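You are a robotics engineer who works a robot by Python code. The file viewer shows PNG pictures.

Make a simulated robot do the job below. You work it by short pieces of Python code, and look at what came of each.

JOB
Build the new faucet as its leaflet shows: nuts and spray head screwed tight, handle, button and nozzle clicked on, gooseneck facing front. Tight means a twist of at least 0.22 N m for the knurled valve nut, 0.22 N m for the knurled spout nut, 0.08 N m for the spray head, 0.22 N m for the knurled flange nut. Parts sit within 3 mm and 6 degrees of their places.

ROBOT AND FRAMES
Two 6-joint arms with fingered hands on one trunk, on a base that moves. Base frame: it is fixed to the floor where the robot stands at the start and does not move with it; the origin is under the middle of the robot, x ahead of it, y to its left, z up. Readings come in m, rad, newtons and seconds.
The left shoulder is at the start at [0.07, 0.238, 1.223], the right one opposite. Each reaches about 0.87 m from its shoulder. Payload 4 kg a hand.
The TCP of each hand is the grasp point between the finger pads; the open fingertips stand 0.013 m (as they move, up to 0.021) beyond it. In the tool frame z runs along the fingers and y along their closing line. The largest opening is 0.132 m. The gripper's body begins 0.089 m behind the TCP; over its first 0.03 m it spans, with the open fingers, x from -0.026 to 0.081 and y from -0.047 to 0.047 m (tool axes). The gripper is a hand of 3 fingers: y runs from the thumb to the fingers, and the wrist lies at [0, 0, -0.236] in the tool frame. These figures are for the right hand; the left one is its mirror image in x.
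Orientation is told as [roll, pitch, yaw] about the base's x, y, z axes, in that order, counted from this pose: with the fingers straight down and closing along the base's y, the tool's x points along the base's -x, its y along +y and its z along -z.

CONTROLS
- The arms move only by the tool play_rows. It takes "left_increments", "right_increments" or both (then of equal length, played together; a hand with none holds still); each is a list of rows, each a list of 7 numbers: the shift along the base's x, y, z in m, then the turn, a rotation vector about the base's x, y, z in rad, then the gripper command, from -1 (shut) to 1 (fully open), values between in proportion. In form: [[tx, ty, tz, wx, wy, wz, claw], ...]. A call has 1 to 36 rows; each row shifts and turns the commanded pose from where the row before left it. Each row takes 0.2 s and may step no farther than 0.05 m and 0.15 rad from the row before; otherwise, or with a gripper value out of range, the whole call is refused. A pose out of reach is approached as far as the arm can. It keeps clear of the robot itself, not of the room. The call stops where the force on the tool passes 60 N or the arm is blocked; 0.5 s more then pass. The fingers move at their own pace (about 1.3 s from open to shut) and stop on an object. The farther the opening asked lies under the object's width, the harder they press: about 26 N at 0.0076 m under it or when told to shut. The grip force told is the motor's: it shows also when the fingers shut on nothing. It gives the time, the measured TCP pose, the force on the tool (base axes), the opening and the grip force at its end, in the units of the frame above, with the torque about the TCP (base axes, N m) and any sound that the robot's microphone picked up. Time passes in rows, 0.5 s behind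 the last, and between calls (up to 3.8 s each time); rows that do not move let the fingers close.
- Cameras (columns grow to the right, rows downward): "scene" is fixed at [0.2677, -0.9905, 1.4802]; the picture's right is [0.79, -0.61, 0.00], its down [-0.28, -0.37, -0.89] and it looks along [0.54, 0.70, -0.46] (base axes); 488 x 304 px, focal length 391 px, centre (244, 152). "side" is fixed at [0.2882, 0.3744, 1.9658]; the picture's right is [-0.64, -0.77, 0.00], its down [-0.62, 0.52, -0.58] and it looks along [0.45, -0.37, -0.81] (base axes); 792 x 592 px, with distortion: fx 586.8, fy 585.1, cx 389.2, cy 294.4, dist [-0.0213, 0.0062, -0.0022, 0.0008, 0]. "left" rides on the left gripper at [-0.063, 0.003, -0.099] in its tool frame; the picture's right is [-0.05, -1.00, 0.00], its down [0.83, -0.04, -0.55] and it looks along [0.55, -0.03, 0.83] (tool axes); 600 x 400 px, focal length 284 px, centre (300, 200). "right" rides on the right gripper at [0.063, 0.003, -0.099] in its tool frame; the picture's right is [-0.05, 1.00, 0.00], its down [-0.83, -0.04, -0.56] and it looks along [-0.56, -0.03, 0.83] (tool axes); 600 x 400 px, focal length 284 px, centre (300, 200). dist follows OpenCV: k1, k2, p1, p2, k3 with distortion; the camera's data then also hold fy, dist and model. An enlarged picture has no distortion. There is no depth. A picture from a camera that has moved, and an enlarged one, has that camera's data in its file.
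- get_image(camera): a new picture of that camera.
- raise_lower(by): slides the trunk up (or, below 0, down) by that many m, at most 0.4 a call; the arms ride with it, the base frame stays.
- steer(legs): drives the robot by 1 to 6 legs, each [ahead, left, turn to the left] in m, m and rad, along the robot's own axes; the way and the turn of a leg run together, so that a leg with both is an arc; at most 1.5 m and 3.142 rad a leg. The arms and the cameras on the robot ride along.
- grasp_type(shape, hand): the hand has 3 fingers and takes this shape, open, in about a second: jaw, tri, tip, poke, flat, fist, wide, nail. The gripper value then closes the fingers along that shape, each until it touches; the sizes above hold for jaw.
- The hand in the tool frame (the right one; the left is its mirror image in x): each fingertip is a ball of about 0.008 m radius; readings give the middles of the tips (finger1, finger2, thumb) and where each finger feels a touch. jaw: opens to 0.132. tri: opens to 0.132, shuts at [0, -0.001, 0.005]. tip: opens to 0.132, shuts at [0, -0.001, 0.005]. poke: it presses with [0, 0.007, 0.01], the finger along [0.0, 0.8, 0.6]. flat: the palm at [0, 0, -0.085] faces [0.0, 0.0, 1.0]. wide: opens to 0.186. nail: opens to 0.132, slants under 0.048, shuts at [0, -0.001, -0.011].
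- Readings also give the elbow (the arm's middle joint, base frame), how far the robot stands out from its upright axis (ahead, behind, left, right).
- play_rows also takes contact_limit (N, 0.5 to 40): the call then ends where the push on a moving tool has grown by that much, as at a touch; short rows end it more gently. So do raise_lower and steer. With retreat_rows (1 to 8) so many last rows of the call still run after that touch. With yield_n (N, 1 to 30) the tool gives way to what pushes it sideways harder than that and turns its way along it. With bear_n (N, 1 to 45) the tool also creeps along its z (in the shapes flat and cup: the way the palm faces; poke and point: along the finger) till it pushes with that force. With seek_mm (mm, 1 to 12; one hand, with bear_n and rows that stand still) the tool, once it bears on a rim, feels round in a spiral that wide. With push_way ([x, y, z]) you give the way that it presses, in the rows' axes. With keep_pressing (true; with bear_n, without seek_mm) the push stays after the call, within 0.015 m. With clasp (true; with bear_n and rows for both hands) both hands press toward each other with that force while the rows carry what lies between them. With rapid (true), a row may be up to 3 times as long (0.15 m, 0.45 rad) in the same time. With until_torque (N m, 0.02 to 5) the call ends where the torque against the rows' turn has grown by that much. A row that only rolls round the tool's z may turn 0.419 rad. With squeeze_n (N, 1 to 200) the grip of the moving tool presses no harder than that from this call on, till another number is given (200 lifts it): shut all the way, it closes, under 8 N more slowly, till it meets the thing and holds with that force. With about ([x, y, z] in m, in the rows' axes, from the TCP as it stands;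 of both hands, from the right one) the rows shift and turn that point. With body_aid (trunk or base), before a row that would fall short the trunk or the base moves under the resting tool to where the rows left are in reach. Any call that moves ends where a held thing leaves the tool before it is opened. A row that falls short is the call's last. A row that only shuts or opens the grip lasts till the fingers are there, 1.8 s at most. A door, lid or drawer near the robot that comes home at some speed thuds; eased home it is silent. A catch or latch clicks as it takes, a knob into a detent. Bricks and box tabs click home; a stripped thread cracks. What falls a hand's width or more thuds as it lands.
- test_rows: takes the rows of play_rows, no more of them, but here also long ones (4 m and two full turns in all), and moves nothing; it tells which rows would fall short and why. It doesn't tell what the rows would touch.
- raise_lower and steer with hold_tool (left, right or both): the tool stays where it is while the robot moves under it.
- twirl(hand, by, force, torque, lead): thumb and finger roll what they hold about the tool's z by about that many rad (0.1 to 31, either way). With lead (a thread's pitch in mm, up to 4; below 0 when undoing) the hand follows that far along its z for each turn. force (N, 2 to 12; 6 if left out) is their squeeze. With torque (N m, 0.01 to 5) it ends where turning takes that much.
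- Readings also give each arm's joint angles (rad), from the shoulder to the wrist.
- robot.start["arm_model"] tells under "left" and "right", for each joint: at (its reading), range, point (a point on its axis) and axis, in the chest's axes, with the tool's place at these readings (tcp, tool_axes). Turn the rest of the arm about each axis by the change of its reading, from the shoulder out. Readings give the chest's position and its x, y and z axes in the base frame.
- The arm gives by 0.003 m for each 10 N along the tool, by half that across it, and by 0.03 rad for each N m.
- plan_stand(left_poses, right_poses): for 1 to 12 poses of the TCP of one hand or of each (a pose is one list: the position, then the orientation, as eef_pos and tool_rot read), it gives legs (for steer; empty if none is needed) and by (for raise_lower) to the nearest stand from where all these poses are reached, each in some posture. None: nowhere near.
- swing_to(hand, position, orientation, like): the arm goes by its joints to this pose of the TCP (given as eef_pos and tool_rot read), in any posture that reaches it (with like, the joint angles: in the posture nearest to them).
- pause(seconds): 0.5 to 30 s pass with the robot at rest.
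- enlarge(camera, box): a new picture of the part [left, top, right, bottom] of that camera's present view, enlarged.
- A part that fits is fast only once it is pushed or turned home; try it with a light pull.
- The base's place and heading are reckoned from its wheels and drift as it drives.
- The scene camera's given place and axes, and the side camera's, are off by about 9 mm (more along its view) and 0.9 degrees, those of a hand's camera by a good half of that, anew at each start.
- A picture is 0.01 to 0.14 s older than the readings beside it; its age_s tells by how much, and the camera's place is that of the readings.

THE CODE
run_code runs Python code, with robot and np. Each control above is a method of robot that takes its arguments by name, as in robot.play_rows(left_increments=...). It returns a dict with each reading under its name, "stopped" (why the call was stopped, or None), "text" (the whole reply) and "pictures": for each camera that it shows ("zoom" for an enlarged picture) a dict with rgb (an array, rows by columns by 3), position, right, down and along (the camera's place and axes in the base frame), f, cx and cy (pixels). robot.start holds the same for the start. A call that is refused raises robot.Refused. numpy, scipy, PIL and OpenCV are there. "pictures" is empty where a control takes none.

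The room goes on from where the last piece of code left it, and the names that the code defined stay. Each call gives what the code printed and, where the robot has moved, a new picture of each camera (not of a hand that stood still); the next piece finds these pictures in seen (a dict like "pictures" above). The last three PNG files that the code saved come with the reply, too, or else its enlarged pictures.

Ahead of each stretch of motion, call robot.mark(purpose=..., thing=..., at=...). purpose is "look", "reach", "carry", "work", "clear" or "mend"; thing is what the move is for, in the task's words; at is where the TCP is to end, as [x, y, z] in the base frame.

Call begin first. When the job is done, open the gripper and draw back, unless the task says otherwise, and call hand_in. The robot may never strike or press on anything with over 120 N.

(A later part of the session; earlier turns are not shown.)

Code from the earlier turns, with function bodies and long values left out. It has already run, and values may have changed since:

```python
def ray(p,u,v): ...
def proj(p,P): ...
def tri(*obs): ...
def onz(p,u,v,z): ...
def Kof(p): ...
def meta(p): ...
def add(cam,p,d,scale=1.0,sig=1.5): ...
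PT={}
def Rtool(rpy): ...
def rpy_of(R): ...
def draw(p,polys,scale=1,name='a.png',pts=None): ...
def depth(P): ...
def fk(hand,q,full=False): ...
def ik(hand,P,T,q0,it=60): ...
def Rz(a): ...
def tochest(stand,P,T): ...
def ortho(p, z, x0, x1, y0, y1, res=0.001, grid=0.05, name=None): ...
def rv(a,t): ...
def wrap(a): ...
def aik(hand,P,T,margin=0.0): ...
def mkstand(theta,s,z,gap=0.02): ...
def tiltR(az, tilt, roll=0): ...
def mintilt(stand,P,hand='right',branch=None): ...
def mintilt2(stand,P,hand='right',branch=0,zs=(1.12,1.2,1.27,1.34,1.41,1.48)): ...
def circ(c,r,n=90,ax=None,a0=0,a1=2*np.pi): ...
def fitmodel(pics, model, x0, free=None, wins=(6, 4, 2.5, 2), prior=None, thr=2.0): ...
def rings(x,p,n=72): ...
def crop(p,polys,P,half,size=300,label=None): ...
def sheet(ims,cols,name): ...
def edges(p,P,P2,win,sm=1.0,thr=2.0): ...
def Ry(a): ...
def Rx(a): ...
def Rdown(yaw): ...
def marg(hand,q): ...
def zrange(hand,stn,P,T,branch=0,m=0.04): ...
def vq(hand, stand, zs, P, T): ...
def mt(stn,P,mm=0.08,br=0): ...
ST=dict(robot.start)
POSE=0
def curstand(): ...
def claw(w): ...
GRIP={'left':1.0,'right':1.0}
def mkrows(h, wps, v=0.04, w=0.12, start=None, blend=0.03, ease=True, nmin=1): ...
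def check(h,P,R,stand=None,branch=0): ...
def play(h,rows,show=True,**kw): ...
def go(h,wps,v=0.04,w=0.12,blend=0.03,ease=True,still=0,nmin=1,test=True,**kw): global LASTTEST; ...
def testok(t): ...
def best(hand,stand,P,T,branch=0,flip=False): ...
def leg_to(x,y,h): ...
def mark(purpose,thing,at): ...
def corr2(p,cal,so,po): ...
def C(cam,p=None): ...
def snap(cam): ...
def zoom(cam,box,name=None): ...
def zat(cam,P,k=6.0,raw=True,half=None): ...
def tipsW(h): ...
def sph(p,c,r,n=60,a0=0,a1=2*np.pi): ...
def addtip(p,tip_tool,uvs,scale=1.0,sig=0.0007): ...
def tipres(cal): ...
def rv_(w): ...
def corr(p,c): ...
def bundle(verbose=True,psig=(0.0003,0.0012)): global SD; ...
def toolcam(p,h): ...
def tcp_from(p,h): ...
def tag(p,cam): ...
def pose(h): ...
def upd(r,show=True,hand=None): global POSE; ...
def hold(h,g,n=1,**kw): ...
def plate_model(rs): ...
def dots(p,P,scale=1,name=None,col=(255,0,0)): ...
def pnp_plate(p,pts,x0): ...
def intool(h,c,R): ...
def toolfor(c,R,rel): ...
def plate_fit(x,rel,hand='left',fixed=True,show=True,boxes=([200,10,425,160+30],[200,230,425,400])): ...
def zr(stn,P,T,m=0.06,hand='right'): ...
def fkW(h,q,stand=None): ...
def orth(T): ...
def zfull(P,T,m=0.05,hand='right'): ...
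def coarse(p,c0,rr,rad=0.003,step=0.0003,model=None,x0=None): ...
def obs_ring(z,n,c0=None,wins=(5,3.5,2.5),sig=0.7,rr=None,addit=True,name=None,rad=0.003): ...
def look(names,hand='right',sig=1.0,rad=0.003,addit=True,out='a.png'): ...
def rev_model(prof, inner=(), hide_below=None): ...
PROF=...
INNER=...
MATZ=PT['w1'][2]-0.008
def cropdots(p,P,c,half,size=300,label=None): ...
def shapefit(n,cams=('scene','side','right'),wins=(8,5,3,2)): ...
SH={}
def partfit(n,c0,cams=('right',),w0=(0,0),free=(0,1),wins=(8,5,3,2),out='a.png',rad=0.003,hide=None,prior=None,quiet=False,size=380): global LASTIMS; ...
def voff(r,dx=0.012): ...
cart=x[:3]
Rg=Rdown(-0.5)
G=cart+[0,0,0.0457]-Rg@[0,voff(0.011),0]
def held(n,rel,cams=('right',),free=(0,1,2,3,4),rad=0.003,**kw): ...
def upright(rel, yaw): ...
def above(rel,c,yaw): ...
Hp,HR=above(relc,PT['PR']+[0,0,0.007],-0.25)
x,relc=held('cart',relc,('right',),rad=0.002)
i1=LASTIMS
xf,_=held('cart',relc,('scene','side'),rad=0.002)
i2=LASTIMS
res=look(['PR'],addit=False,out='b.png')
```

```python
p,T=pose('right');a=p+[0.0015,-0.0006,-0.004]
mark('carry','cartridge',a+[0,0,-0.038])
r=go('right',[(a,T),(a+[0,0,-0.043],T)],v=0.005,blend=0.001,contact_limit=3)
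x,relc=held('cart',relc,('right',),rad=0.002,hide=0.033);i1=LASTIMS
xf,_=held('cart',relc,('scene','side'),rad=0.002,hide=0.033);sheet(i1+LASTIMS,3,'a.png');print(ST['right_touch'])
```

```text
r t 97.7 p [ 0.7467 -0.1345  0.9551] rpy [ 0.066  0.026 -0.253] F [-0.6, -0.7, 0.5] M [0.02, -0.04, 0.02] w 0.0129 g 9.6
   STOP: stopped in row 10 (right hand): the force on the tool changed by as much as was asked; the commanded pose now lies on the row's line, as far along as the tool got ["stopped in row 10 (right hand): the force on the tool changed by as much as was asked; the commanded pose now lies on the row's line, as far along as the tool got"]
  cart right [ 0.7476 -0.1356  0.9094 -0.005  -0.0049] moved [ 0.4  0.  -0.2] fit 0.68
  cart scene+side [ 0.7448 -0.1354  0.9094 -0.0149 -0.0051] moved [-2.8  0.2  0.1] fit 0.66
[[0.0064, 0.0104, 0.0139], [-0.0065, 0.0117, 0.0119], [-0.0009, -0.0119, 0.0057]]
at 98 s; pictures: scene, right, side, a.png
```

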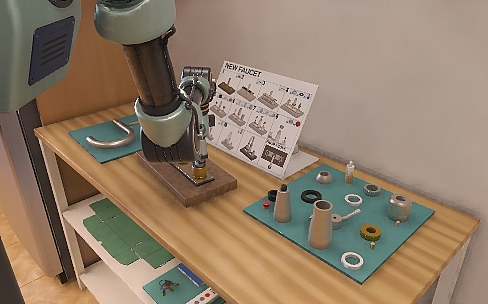

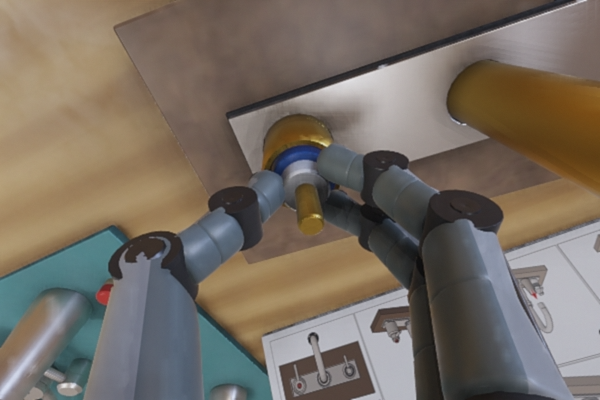

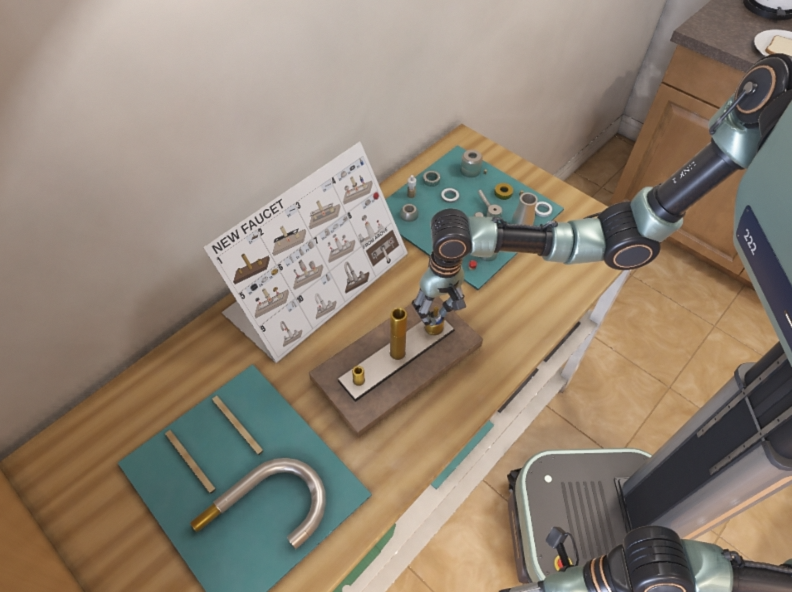

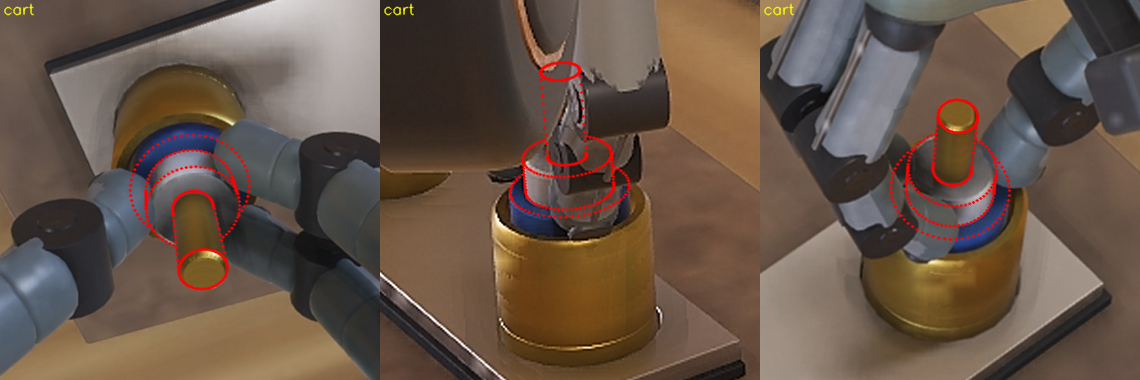

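```python
def trunk(z=None,by=None,**kw):
    if by is None: by=z-TRUNK[0]
    r=upd(robot.raise_lower(by=float(by),**kw),hand='right');TRUNK[0]=ST['chest position'][2] if r['stopped'] else TRUNK[0]+by
    return r
TRUNK=[1.4828]
def vis_check(wps,stand=None,h='right',**kw):
    rows,P,R=mkrows(h,wps,**kw);m,q=check(h,P,R,stand);print('margins',m.min(),m,'q',q.round(2));return rows
p,T=pose('right')
mark('clear','cartridge',p+[0,0,0.05])
hold('right',claw(0.04),1)
xf=partfit('cart',xf[:3],('scene','side'),free=(0,1,2),hide=0.033,rad=0,wins=(12,8,5,3,2),out='b.png')
fl=SH['flange'][0][:3].copy();Rg=Rdown(-0.5)
mark('reach','flange',fl+[0,0,0.015])
wps=[(p+[0,0,0.05],Rdown(-0.25)),([0.86,-0.27,1.06],Rg),([1.045,-0.365,1.13],Rg,claw(0.062))]
vis_check(wps);go('right',wps,v=0.042,blend=0.02)
trunk(1.275)
x=partfit('flange',fl)
```

```text
r t 98.9 p [ 0.7467 -0.1347  0.9552] rpy [ 0.067  0.025 -0.253] F [-0.5, -0.5, -0.3] M [0.01, 0.02, 0.05] w 0.0403 g 0.1
  cart scene+side [ 0.7442 -0.1348  0.9086  0.      0.    ] moved [-0.6  0.5 -0.8] fit 0.70
margins 0.11 [0.37 0.29 0.18 0.14 0.12 0.11 0.12 0.14 0.16 0.18 0.2  0.22 0.24 0.25] q [ 0.75  0.76  0.    0.87  0.54 -1.75 -0.64]
r t 102.6 p [ 1.045  -0.3645  1.1288] rpy [ 0.004  0.    -0.5  ] F [1.0, 0.0, -0.3] M [-0.01, -0.02, 0.0] w 0.0617 g 0.0
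r t 105.7 p [ 1.0433 -0.3655  0.921 ] rpy [ 0.002 -0.    -0.501] F [0.1, -0.5, -0.5] M [0.04, 0.0, 0.03] w 0.0617 g 0.1
  flange right [ 1.0542 -0.3337  0.8693  0.      0.    ] moved [-1. -2.  0.] fit 0.69
at 106 s; pictures: scene, right, left, side, b.png, a.png
```

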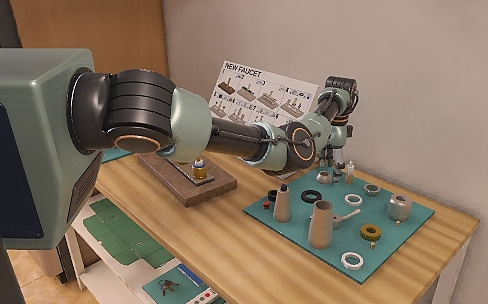

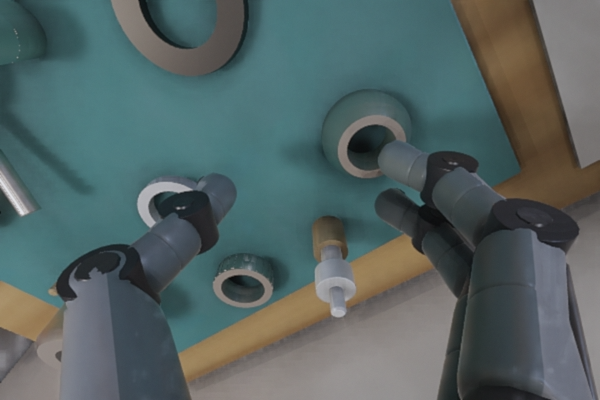

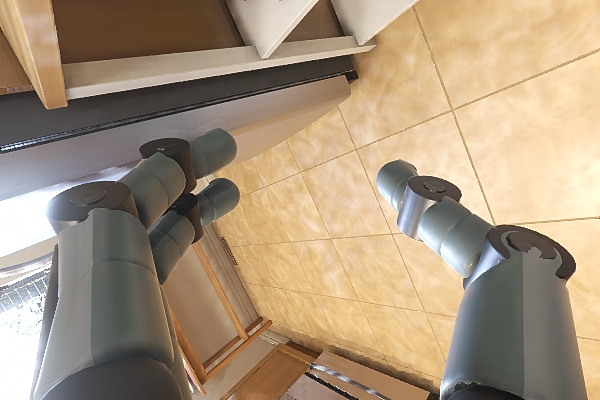

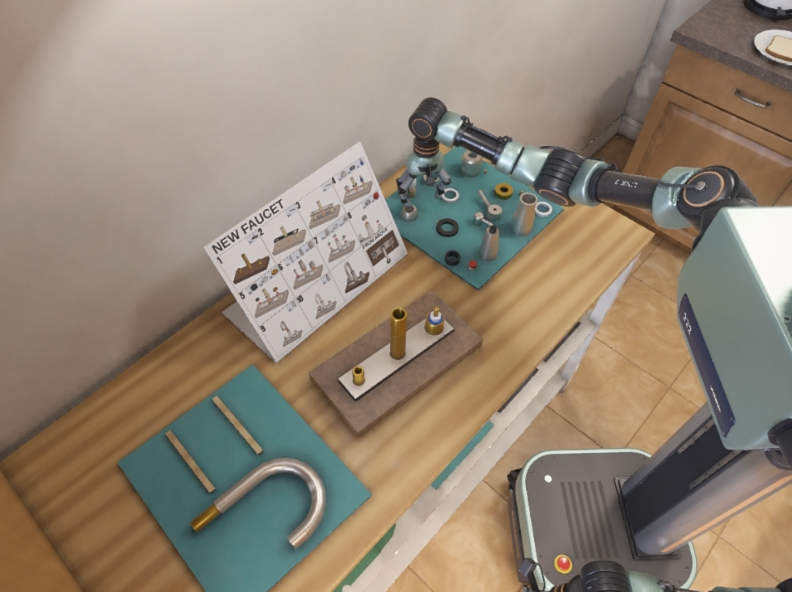

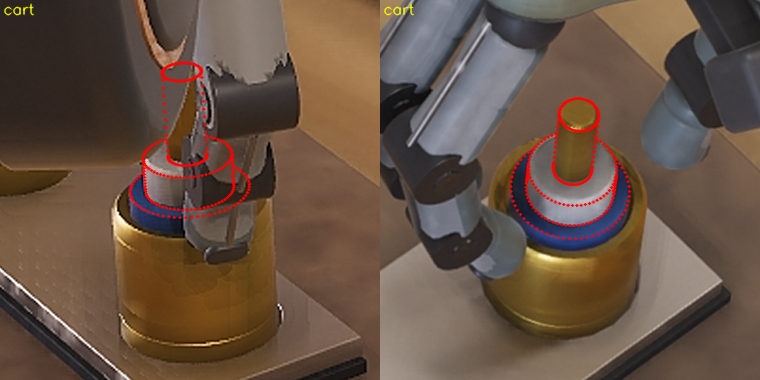

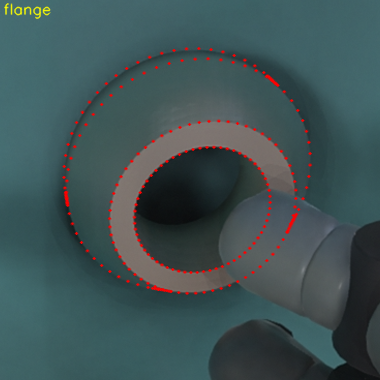

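```python
def pick(n,c,yaw,ztcp,r,wopen,sq,pre=0.028,climit=3,T=None):
    T=Rdown(yaw) if T is None else T;G=np.array([c[0],c[1],ztcp])-T@[0,voff(r),0]
    p,_=pose('right');wps=[(G+[0,0,pre],T,claw(wopen))] if p[2]>G[2]+pre+0.002 else [(np.array([G[0],G[1],p[2]-0.002]),T,claw(wopen))]
    if np.linalg.norm(wps[0][0]-p)>0.012: 
        rows,P,R=mkrows('right',wps+[(G+[0,0,0.008],T,claw(wopen))],v=0.02,blend=0.004)
        t=robot.test_rows(right_increments=rows)
        if not testok(t): raise RuntimeError(t['text'])
        play('right',rows)
        return G,T
    return G,T
def settle(G,T,wopen,climit=3):
    return go('right',[(G,T,claw(wopen))],v=0.005,contact_limit=climit)
fl=x[:3].copy()
G,T=pick('flange',fl,-0.5,MATZ+0.0148,0.024,0.06,15)
x=partfit('flange',fl);G=np.array([x[0],x[1],G[2]])-T@[0,voff(0.024),0]
settle(G,T,0.058)
hold('right',-1,1,squeeze_n=14);print(ST['right_fingertips'],ST['right_touch'])
rel=intool('right',x[:3],np.eye(3));print(rel[0])
```

```text
r t 107.1 p [ 1.0549 -0.3332  0.8923] rpy [ 0.002 -0.    -0.501] F [-0.6, -0.6, -0.5] M [0.0, 0.04, 0.01] w 0.0603 g 0.0
  flange right [ 1.0571 -0.3325  0.8693  0.      0.    ] moved [2.9 1.2 0. ] fit 0.85
r t 108.2 p [ 1.0555 -0.3336  0.8844] rpy [ 0.003  0.001 -0.501] F [0.3, -0.3, 1.1] M [0.0, 0.01, 0.01] w 0.0591 g 0.1
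r t 109.5 p [ 1.0554 -0.3338  0.8846] rpy [ 0.002  0.    -0.5  ] F [0.5, -0.8, 1.2] M [-0.01, -0.01, 0.03] w 0.0391 g 9.5
[[0.0123, 0.0274, 0.0051], [-0.0121, 0.0272, 0.0054], [-0.0003, -0.029, 0.0039]] [[0.0103, 0.0219, 0.0073], [-0.0094, 0.0211, 0.0075], [0.0009, -0.0232, 0.0068]]
[-0.0009  0.002   0.0153]
at 109 s; pictures: scene, right, side, a.png
```

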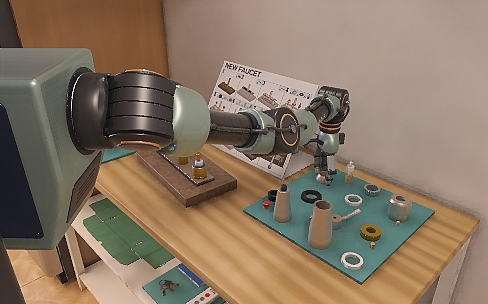

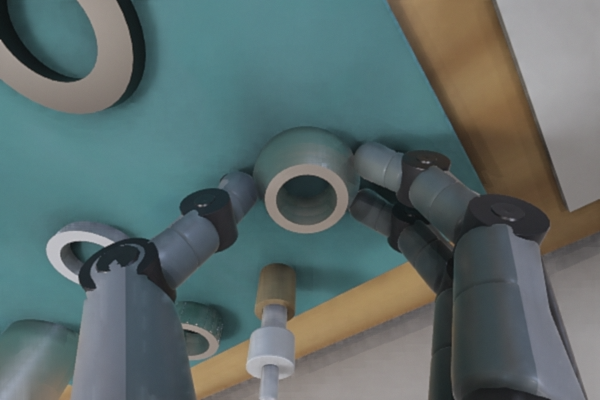

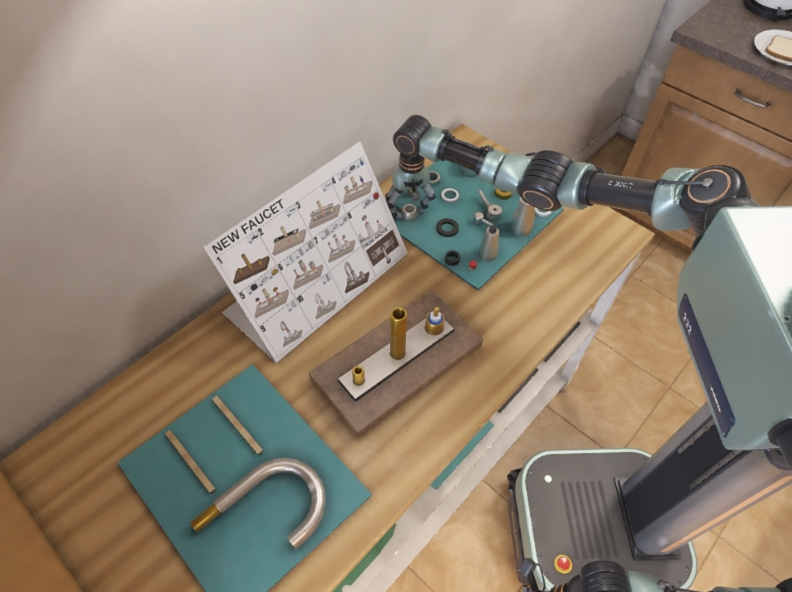

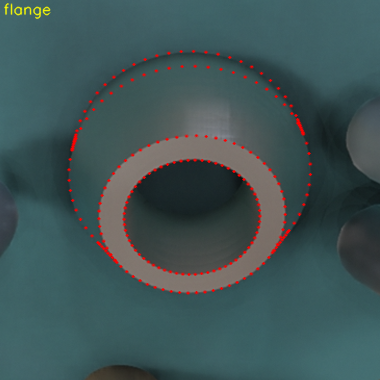

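```python
mark('carry','flange',PT['PL']+[0,0,0.022])
p,T=pose('right')
go('right',[(p+[0,0,0.015],T),(p+[-0.015,-0.03,0.04],T)],v=0.02,blend=0.005)
trunk(1.45)
x,rel=held('flange',rel);print(rel,ST['right_touch'])
Hp,HR=above(rel,[*PT['PL'][:2],1.085],0.2)
wps=[([0.96,-0.21,1.10],None),([0.84,-0.04,1.10],HR),(Hp,HR)]
rows=vis_check(wps,v=0.042);print(robot.test_rows(right_increments=rows)['text'])
```

```text
r t 110.7 p [ 1.0502 -0.3453  0.9088] rpy [-0.002 -0.    -0.498] F [0.6, 1.1, 0.1] M [-0.01, 0.0, 0.0] w 0.0227 g 9.5
   STOP: stopped in row 4 (right hand): the held thing left the tool; the commanded pose is now the measured one ['stopped in row 4 (right hand): the held thing left the tool; the commanded pose is now the measured one']
r t 113.7 p [ 1.0506 -0.3434  1.0813] rpy [-0.003 -0.001 -0.498] F [0.1, -0.2, 0.9] M [0.03, -0.02, -0.05] w 0.0 g 13.9
  flange right [ 1.0532 -0.3437  1.0659 -0.0078 -0.0111] moved [ 0.8 -1.5 -0.1] fit 0.77
(array([-0.0023,  0.0011,  0.0154]), array([[-0.8783,  0.478 ,  0.0123],
       [ 0.478 ,  0.8784, -0.0013],
       [-0.0114,  0.0048, -0.9999]])) [[0.0103, 0.0219, 0.0073], [-0.0094, 0.0211, 0.0075], [0.0009, -0.0232, 0.0068]]
margins 0.09 [0.32 0.28 0.23 0.18 0.14 0.11 0.1  0.09 0.1  0.11 0.13 0.16 0.2  0.25 0.21 0.16] q [ 1.13 -0.21  0.    0.51 -0.08 -1.65 -0.69]
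every row is in reach
right fingertips at the last pose, as now bent (base frame): [[0.733, 0.066, 1.099], [0.756, 0.07, 1.099], [0.745, 0.063, 1.101]]
at 114 s; pictures: scene, right, left, side, a.png
```

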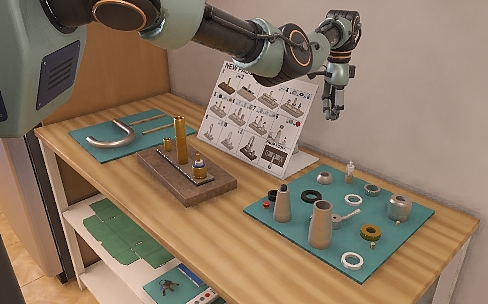

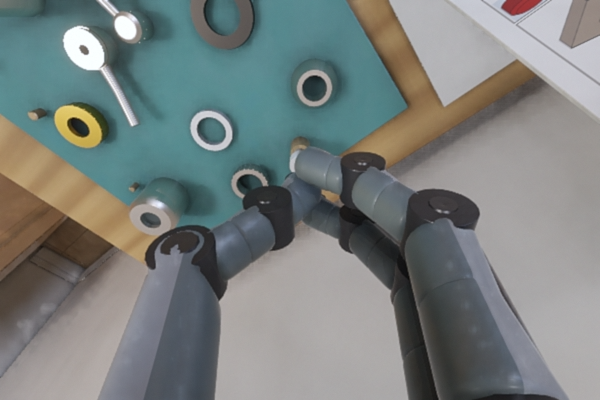

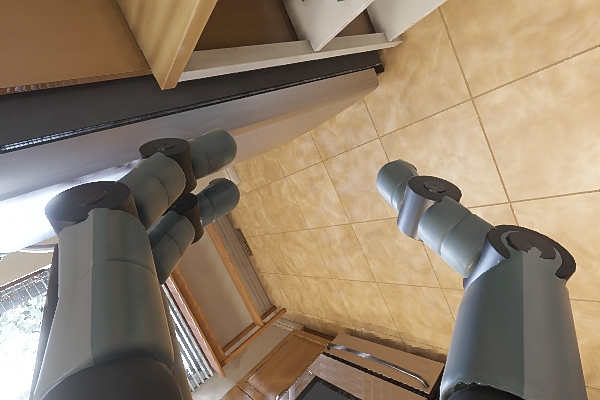

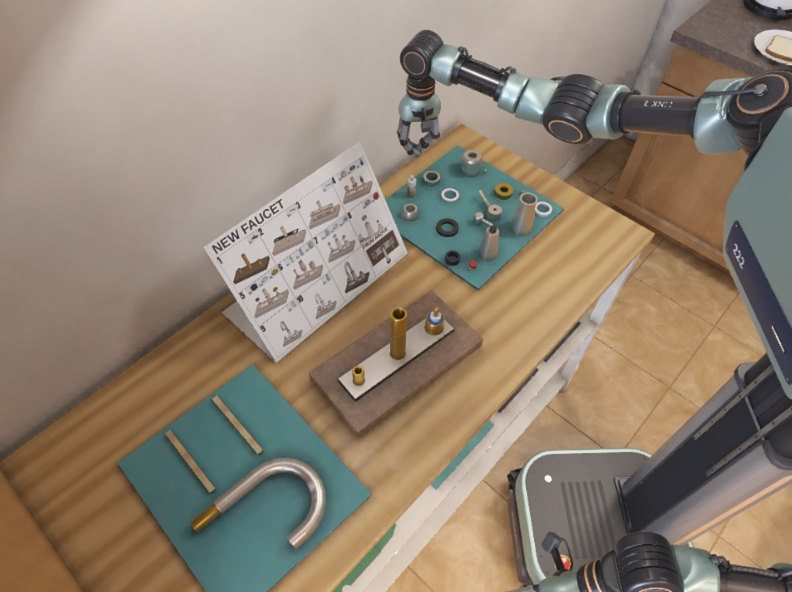

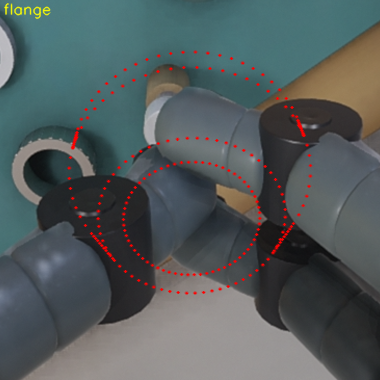

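```python
def play(h,rows,show=True,ok=(),**kw):
    r=robot.play_rows(**{h+'_increments':rows},**kw);GRIP[h]=rows[-1][6]
    upd(r,show,h)
    if r['stopped'] and not ('as much as was asked' in r['stopped'] or any(o in r['stopped'] for o in ok)): raise RuntimeError('unexpected stop: '+r['stopped'])
    return r
def upd(r,show=True,hand=None):
    global POSE
    for k in [k for k in ST if k.endswith('_touch')]: ST[k]=None
    for k,v in r.items():
        if k not in('pictures',): ST[k]=v
    POSE+=1
    if show:
        extra=[l for l in r['text'].split('\n') if not l.startswith(('left_','right_','time_s','trunk travel','robot x','stands out','chest ','left joints allow','right joints allow')) and l!=r.get('stopped')]
        for h in ([hand] if hand else ['left','right']):
            p,R=pose(h)
            print(h[0],'t',ST['time_s'],'p',p,'rpy',rpy_of(R).round(3),'F',ST[h+'_wrist_force'],'M',ST[h+'_moment'],'w',ST[h+'_width'],'g',ST[h+'_grasp_force'])
        if r.get('stopped') or extra: print('   STOP:' if r.get('stopped') else '   ',(r.get('stopped') or '').split(';')[0],extra or '')
    return r
def shape(s,h='right'):
    r=upd(robot.grasp_type(shape=s,hand=h),hand=h);GRIP[h]=1.0;return r
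x=partfit('flange',fl,('right','scene','side'),rad=0.005,out='b.png');fl=x[:3].copy()
mark('mend','flange',fl+[0,0,0.002])
p,T=pose('right')
shape('nail')
go('right',[([1.045,-0.362,1.10],T,claw(0.052))],v=0.02,nmin=4)
print(ST['right_fingertips'])
trunk(1.26)
print(ST['right_fingertips'])
```

```text
flange right+scene+side [ 1.0553 -0.3344  0.8693  0.      0.    ] moved [ 1.1 -0.7  0. ] fit 0.71
r t 114.6 p [ 1.0501 -0.3452  1.084 ] rpy [-0.003 -0.001 -0.498] F [-0.7, -0.1, -0.3] M [0.04, -0.01, 0.01] w 0.1315 g 0.1
r t 115.9 p [ 1.0453 -0.3613  1.0991] rpy [-0.002  0.    -0.499] F [0.8, 0.1, 0.4] M [0.01, 0.0, -0.02] w 0.0732 g 0.0
[[0.0114, 0.0369, -0.0034], [-0.0134, 0.0377, -0.0014], [0.0, -0.0491, 0.0038]]
r t 118.9 p [ 1.0445 -0.3622  0.9105] rpy [-0.003 -0.001 -0.498] F [-0.3, -0.2, 1.1] M [0.02, 0.0, -0.03] w 0.0521 g 0.0
[[0.0118, 0.0347, -0.0086], [-0.0117, 0.0342, -0.0082], [0.001, -0.0353, -0.0089]]
at 119 s; pictures: scene, right, left, side, b.png
```

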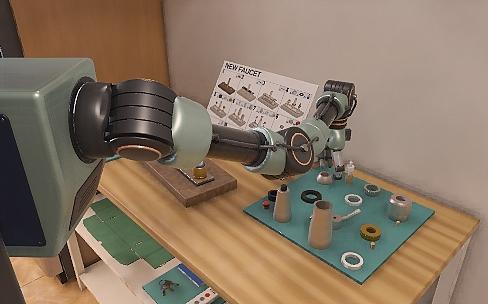

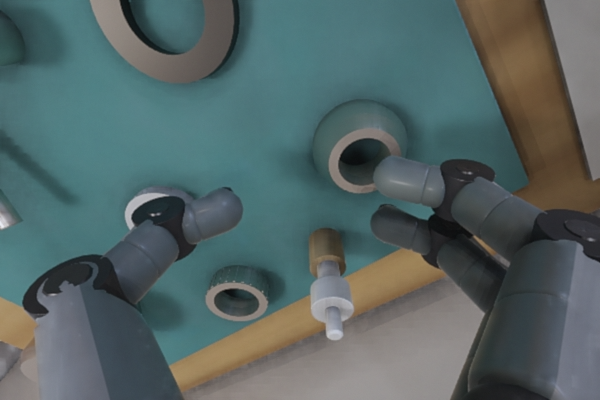

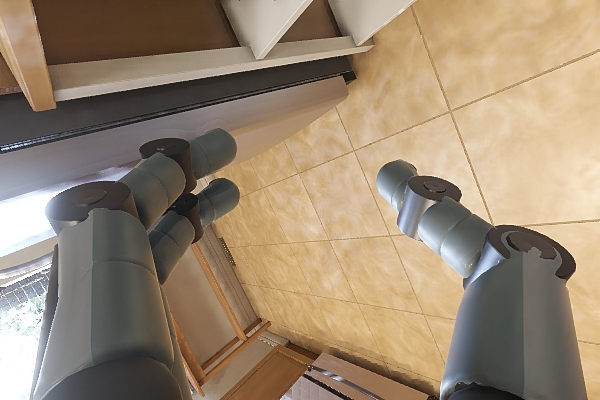

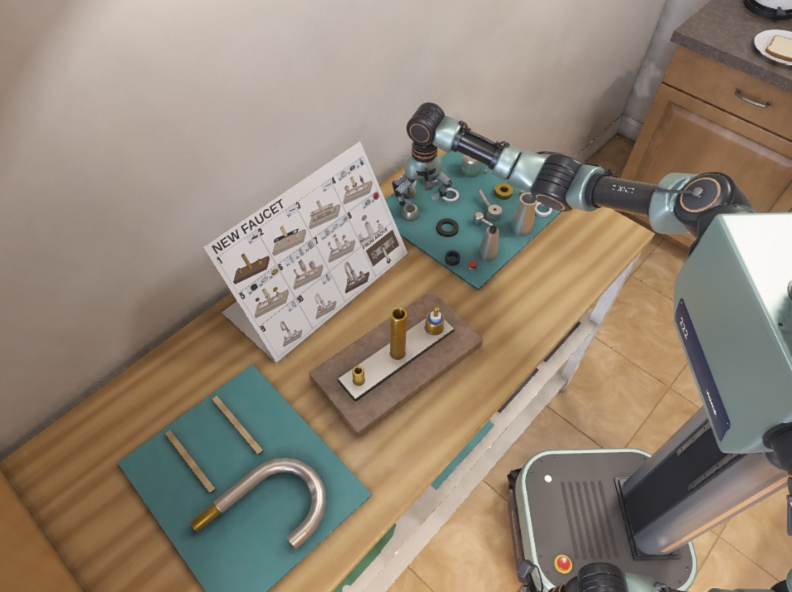

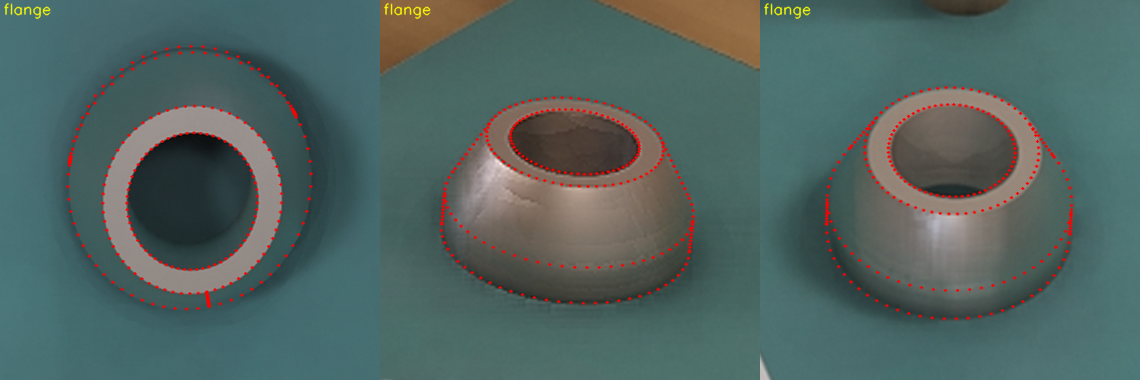

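```python
x=partfit('flange',fl);fl=x[:3].copy()
T=Rdown(-0.5);G=np.array([fl[0],fl[1],0.893])-T@[0,0.0012,0]
go('right',[(G,T,claw(0.050))],v=0.015)
print(ST['right_fingertips'])
x=partfit('flange',fl,out='b.png');fl=x[:3].copy();print(intool('right',fl,np.eye(3))[0])
s1=zat('scene',pose('right')[0]+[0,0,0.005],6,raw=False);s2=zat('side',pose('right')[0]+[0,0,0.005],6,raw=False)
sheet([crop(s,[(sph(s,c,0.008),(255,0,0)) for c in tipsW('right')],pose('right')[0]+[0,0,.01],0.06,600) for s in (s1,s2)],2,'a.png')
```

```text
flange right [ 1.0547 -0.3363  0.8693  0.      0.    ] moved [-0.6 -2.   0. ] fit 0.87
r t 120.1 p [ 1.0553 -0.3362  0.8923] rpy [-0.003  0.    -0.498] F [-0.3, -0.1, -0.8] M [-0.01, 0.0, -0.04] w 0.0506 g 0.0
[[0.0117, 0.0331, -0.0087], [-0.0115, 0.0334, -0.0093], [0.0003, -0.0336, -0.0108]]
  flange right [ 1.0553 -0.3348  0.8693  0.      0.    ] moved [0.5 1.6 0. ] fit 0.85
[0.0007 0.0013 0.023 ]
at 120 s; pictures: scene, right, side, b.png, a.png
```

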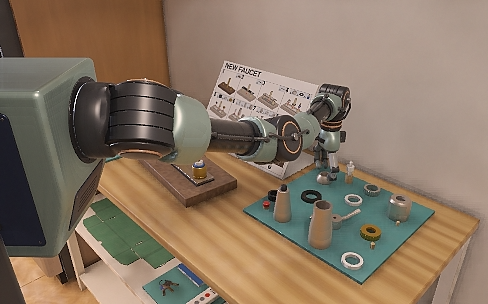

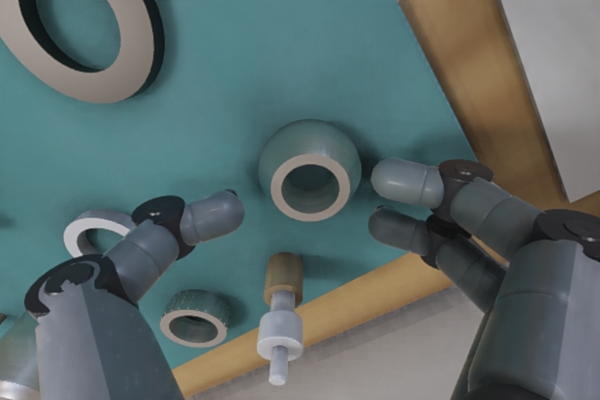

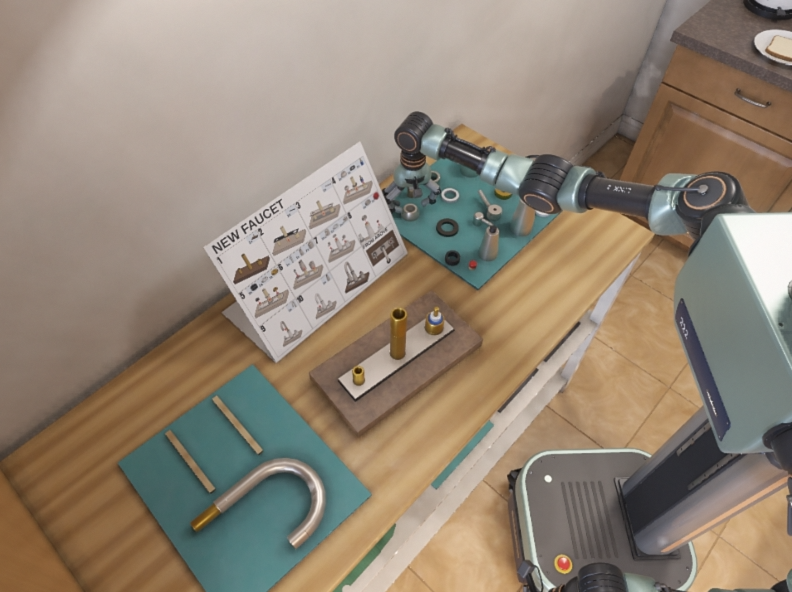

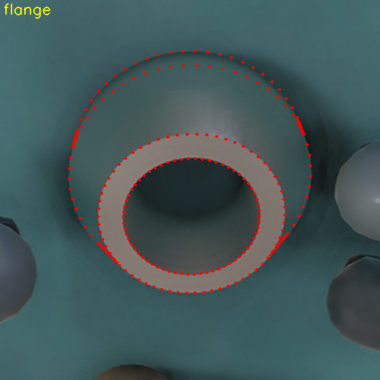

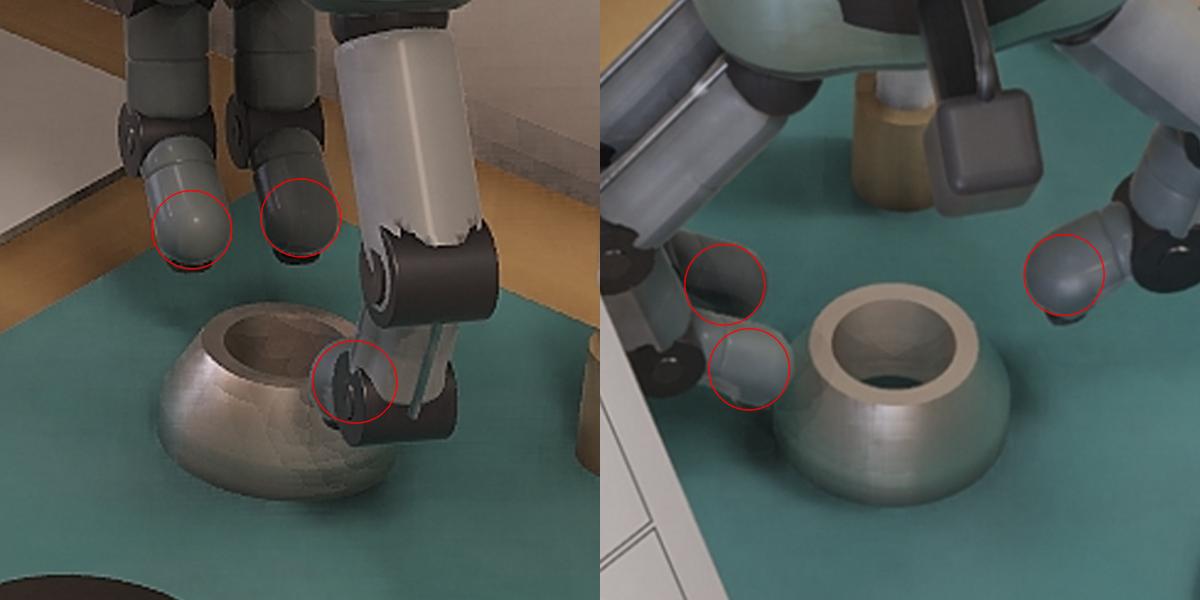

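```python
p,T=pose('right');a=p+T@[0.0007,0.0003,0]
go('right',[([a[0],a[1],0.866],T)],v=0.005,contact_limit=4)
print(ST['right_fingertips'],ST['right_touch'])
hold('right',GRIP['right'],2,bear_n=6)
hold('right',-1,4,bear_n=6,squeeze_n=14)
print(ST['right_fingertips'],ST['right_touch'])
x=partfit('flange',fl,free=(0,1,2));rel=intool('right',x[:3],np.eye(3));print(rel[0])
```

```text
r t 121.7 p [ 1.0549 -0.336   0.8684] rpy [ 0.002 -0.003 -0.5  ] F [0.7, 0.8, 3.3] M [0.08, -0.05, 0.0] w 0.0502 g 0.0
[[0.0123, 0.0337, -0.0106], [-0.0122, 0.0328, -0.0094], [0.0003, -0.0336, -0.0108]] [[0.0113, 0.0292, -0.0017], [-0.0105, 0.0295, -0.0006], None]
r t 122.3 p [ 1.0551 -0.3355  0.8683] rpy [ 0.002 -0.005 -0.501] F [0.2, -0.2, 7.2] M [0.13, -0.03, -0.04] w 0.0497 g 0.2
r t 123.5 p [ 1.0554 -0.3368  0.8657] rpy [ 0.003 -0.004 -0.5  ] F [0.1, 0.3, 5.7] M [0.04, -0.04, 0.02] w 0.0408 g 14.0
[[0.0123, 0.0286, -0.011], [-0.012, 0.0276, -0.0105], [-0.0013, -0.0297, -0.0126]] [[0.0095, 0.0239, -0.0096], [-0.0097, 0.0227, -0.008], [0.001, -0.0232, -0.0105]]
  flange right [ 1.0558 -0.336   0.8695  0.      0.    ] moved [ 0.5 -1.3  0.1] fit 0.81
[ 0.      0.0009 -0.0038]
at 124 s; pictures: scene, right, side, a.png
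```

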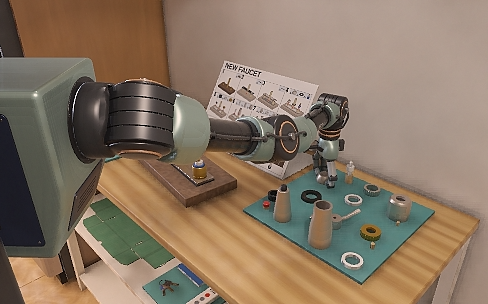

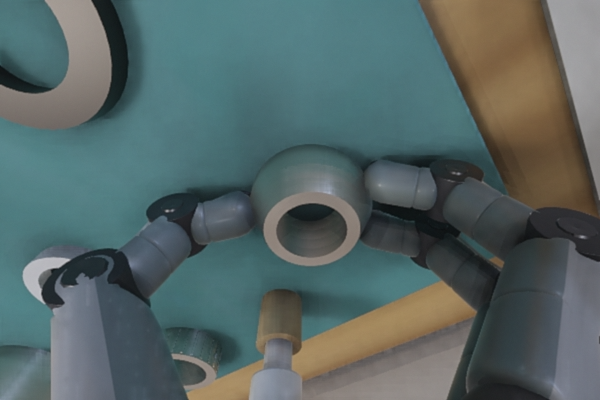

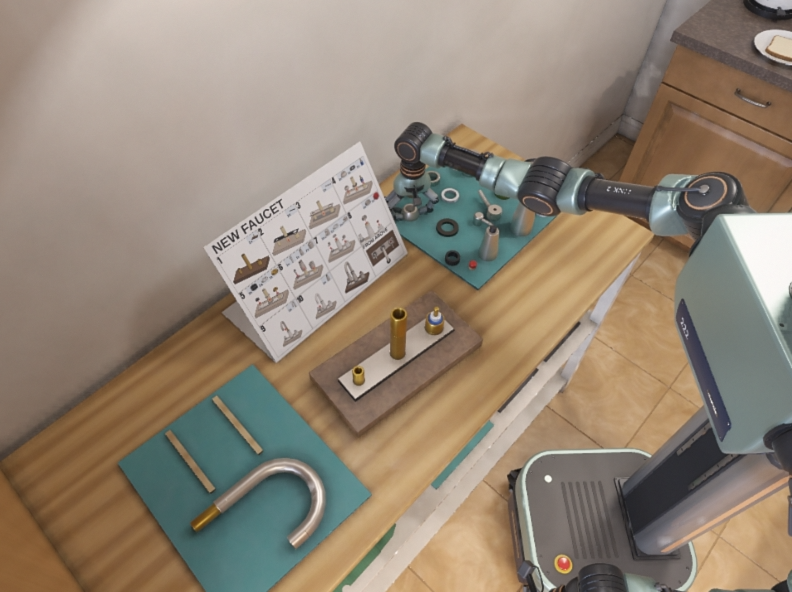

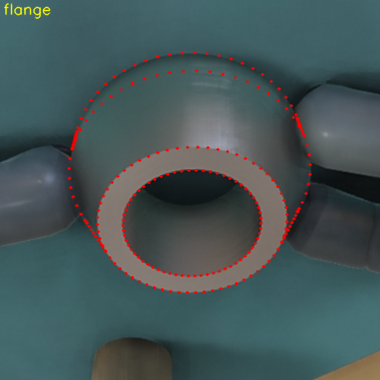

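```python
mark('carry','flange',PT['PL']+[0,0,0.005])
p,T=pose('right')
go('right',[(p+[0,0,0.018],T),(p+[-0.012,-0.025,0.04],T)],v=0.012,blend=0.005)
x,rel=held('flange',rel);print(rel,ST['right_fingertips'],ST['right_touch'])
```

```text
r t 125.1 p [ 1.0417 -0.3611  0.903 ] rpy [-0.    -0.001 -0.497] F [-0.5, -0.4, -1.1] M [-0.01, -0.02, 0.01] w 0.0399 g 14.2
  flange right [ 1.0423 -0.3605  0.9064 -0.0082 -0.0037] moved [ 0.2 -0.1 -0.4] fit 0.85
(array([-0.0002,  0.0009, -0.0034]), array([[-0.8788,  0.4772,  0.0057],
       [ 0.4772,  0.8788,  0.0053],
       [-0.0025,  0.0074, -1.    ]])) [[0.0123, 0.0286, -0.011], [-0.012, 0.0276, -0.0105], [-0.0003, -0.0282, -0.0124]] [[0.0102, 0.0244, -0.0113], [-0.0089, 0.0225, -0.0099], [0.0012, -0.0221, -0.0114]]
at 125 s; pictures: scene, right, side, a.png
```

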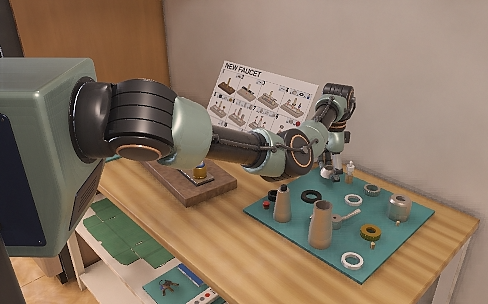

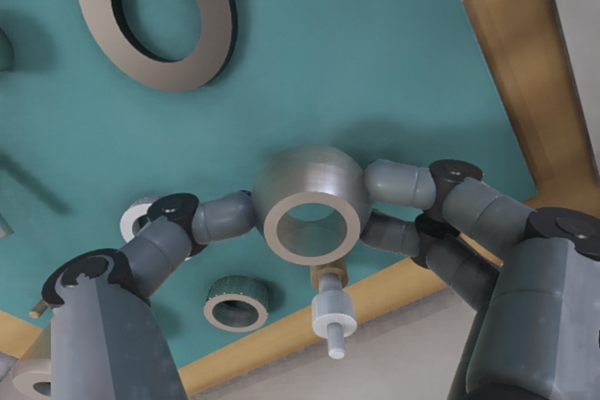

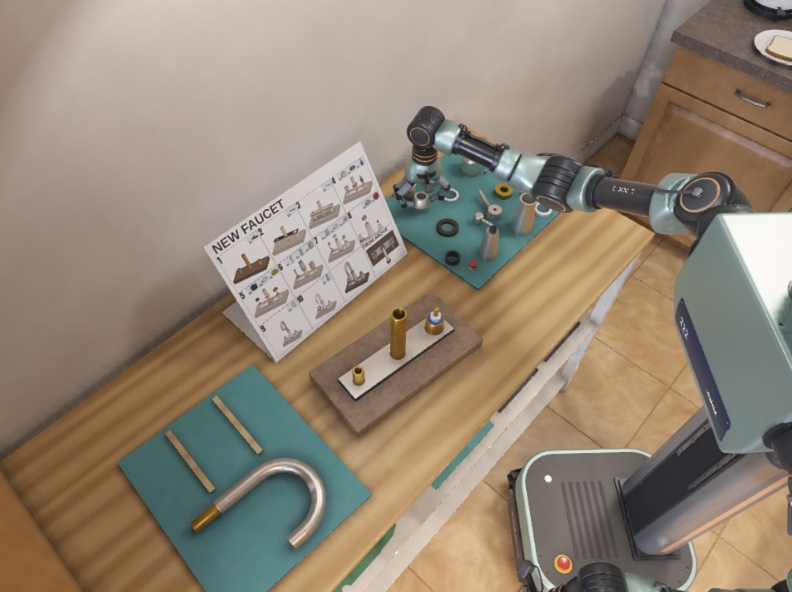

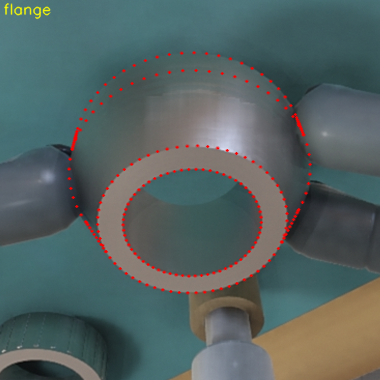

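```python
def trunk(z=None,by=None,ok=(),**kw):
    if by is None: by=z-TRUNK[0]
    r=upd(robot.raise_lower(by=float(by),**kw),hand='right');TRUNK[0]=ST['chest position'][2] if r['stopped'] else TRUNK[0]+by
    if r['stopped'] and 'as much as was asked' not in r['stopped']: raise RuntimeError(r['stopped'])
    return r
Hp,HR=above(rel,[*PT['PL'][:2],1.088],-1.3)
trunk(1.435)
wps=[([0.96,-0.21,1.085],None),([0.84,-0.04,1.085],HR),(Hp,HR)]
vis_check(wps,v=0.038);go('right',wps,v=0.038)
res=look(['PL'],addit=False,out='b.png',rad=0.005)
p,T=pose('right')
trunk(by=PT['PL'][2]+0.007-(p+T@rel[0])[2])
x,rel=held('flange',rel,rad=0.002);i1=LASTIMS
xf,_=held('flange',rel,('scene','side'),rad=0.004,free=(0,1,2));i2=LASTIMS
res=look(['PL'],addit=False,out='b.png')
sheet(i1+i2,3,'a.png');print(rel[0])
print('hand: part-post',(x[:3]-res['PL'])*1000,' fixed:',(xf[:3]-PT['PL'])*1000)
```

```text
r t 127.8 p [ 1.043  -0.3609  1.0758] rpy [-0.004 -0.001 -0.498] F [0.8, -0.7, -2.3] M [0.01, 0.02, 0.01] w 0.0399 g 14.5
margins 0.1 [0.27 0.24 0.2  0.17 0.14 0.12 0.11 0.1  0.1  0.1  0.11 0.12 0.15 0.17 0.21 0.25 0.21 0.19] q [ 1.1  -0.21  0.    0.54 -0.09 -1.65  0.81]
r t 131.7 p [0.7455 0.0703 1.089 ] rpy [ 0.01   0.004 -1.301] F [0.3, 0.5, -1.9] M [-0.02, -0.03, 0.0] w 0.04 g 13.8
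  PL [2.  0.2] fit 0.94
r t 134.1 p [0.7446 0.0688 0.9489] rpy [ 0.011  0.006 -1.304] F [0.5, -0.1, -1.5] M [0.04, -0.04, 0.02] w 0.04 g 13.9
  flange right [ 0.7455  0.069   0.9523  0.0053 -0.0038] moved [ 0.1  0.1 -0. ] fit 0.80
  flange scene+side [ 0.7455  0.0704  0.9516  0.0053 -0.0038] moved [-0.   1.4 -0.7] fit 0.91
  PL [-0.7 -1.7] fit 0.69
[-0.0001  0.001  -0.0034]
hand: part-post [-0.5481  1.6147  8.2737]  fixed: [-1.2422  1.3028  7.5547]
at 134 s; pictures: scene, right, left, side, b.png, a.png
```

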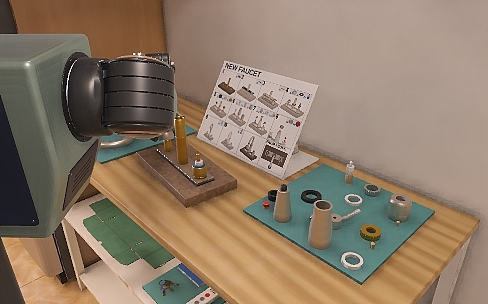

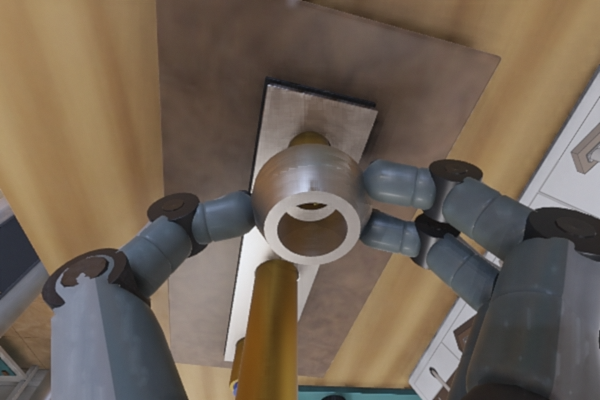

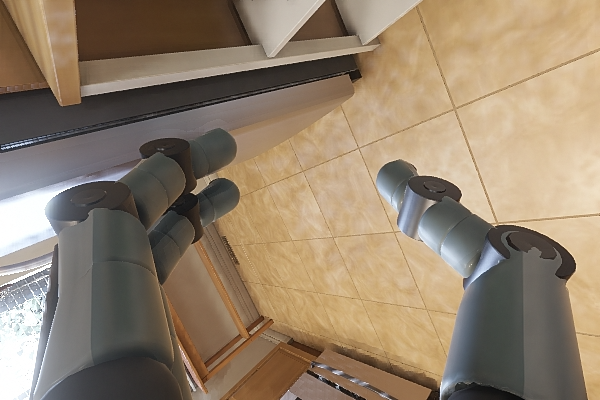

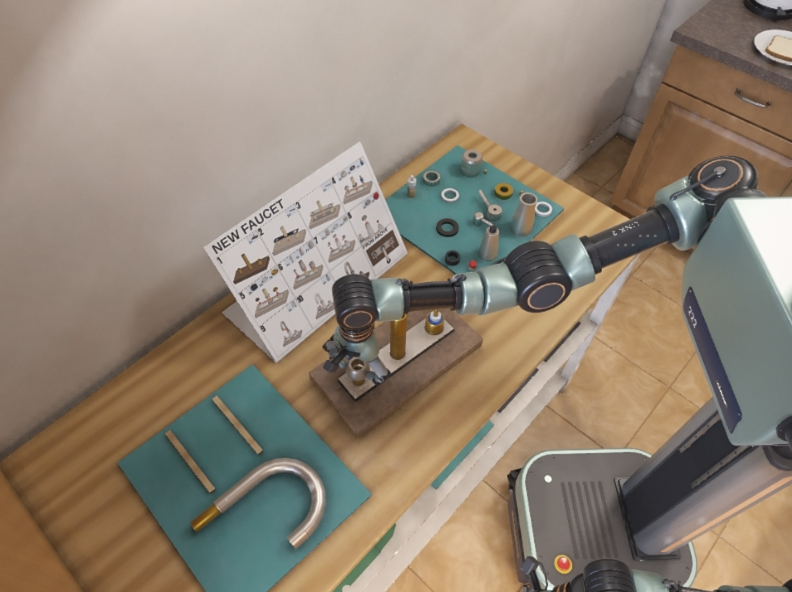

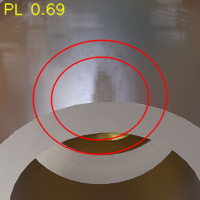

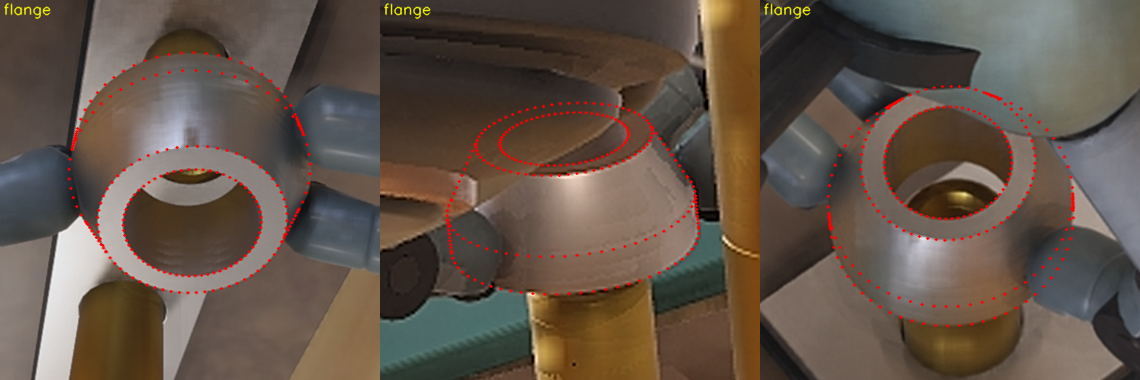

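```python
p,T=pose('right')
go('right',[(p+[0.0012,-0.0012,-0.003],T)],v=0.004,nmin=1)
r=trunk(by=-0.048,contact_limit=4)
xf,_=held('flange',rel,('scene','side'),rad=0.003,free=(0,1,2));print(xf[:3]-PT['PL'],ST['right_touch'])
```

```text
r t 135.3 p [0.7481 0.0667 0.9455] rpy [ 0.009  0.006 -1.302] F [0.2, 0.3, -1.2] M [-0.02, 0.01, -0.01] w 0.04 g 14.2
r t 137.7 p [0.7468 0.0671 0.9193] rpy [ 0.009  0.006 -1.302] F [0.9, 2.4, -0.2] M [-0.05, 0.04, -0.02] w 0.0401 g 14.6
   STOP: the force on the tool changed by as much as was asked ['stopped: the force on the tool changed by as much as was asked; the commanded pose is now the measured one']
  flange scene+side [ 0.7469  0.0686  0.9232  0.0045 -0.0027] moved [-0.9  1.3  0.4] fit 0.89
[ 0.0001 -0.0005 -0.0209] [[0.0099, 0.0242, -0.011], [-0.0093, 0.0233, -0.0088], [0.0023, -0.022, -0.0106]]
at 138 s; pictures: scene, right, left, side, a.png
```

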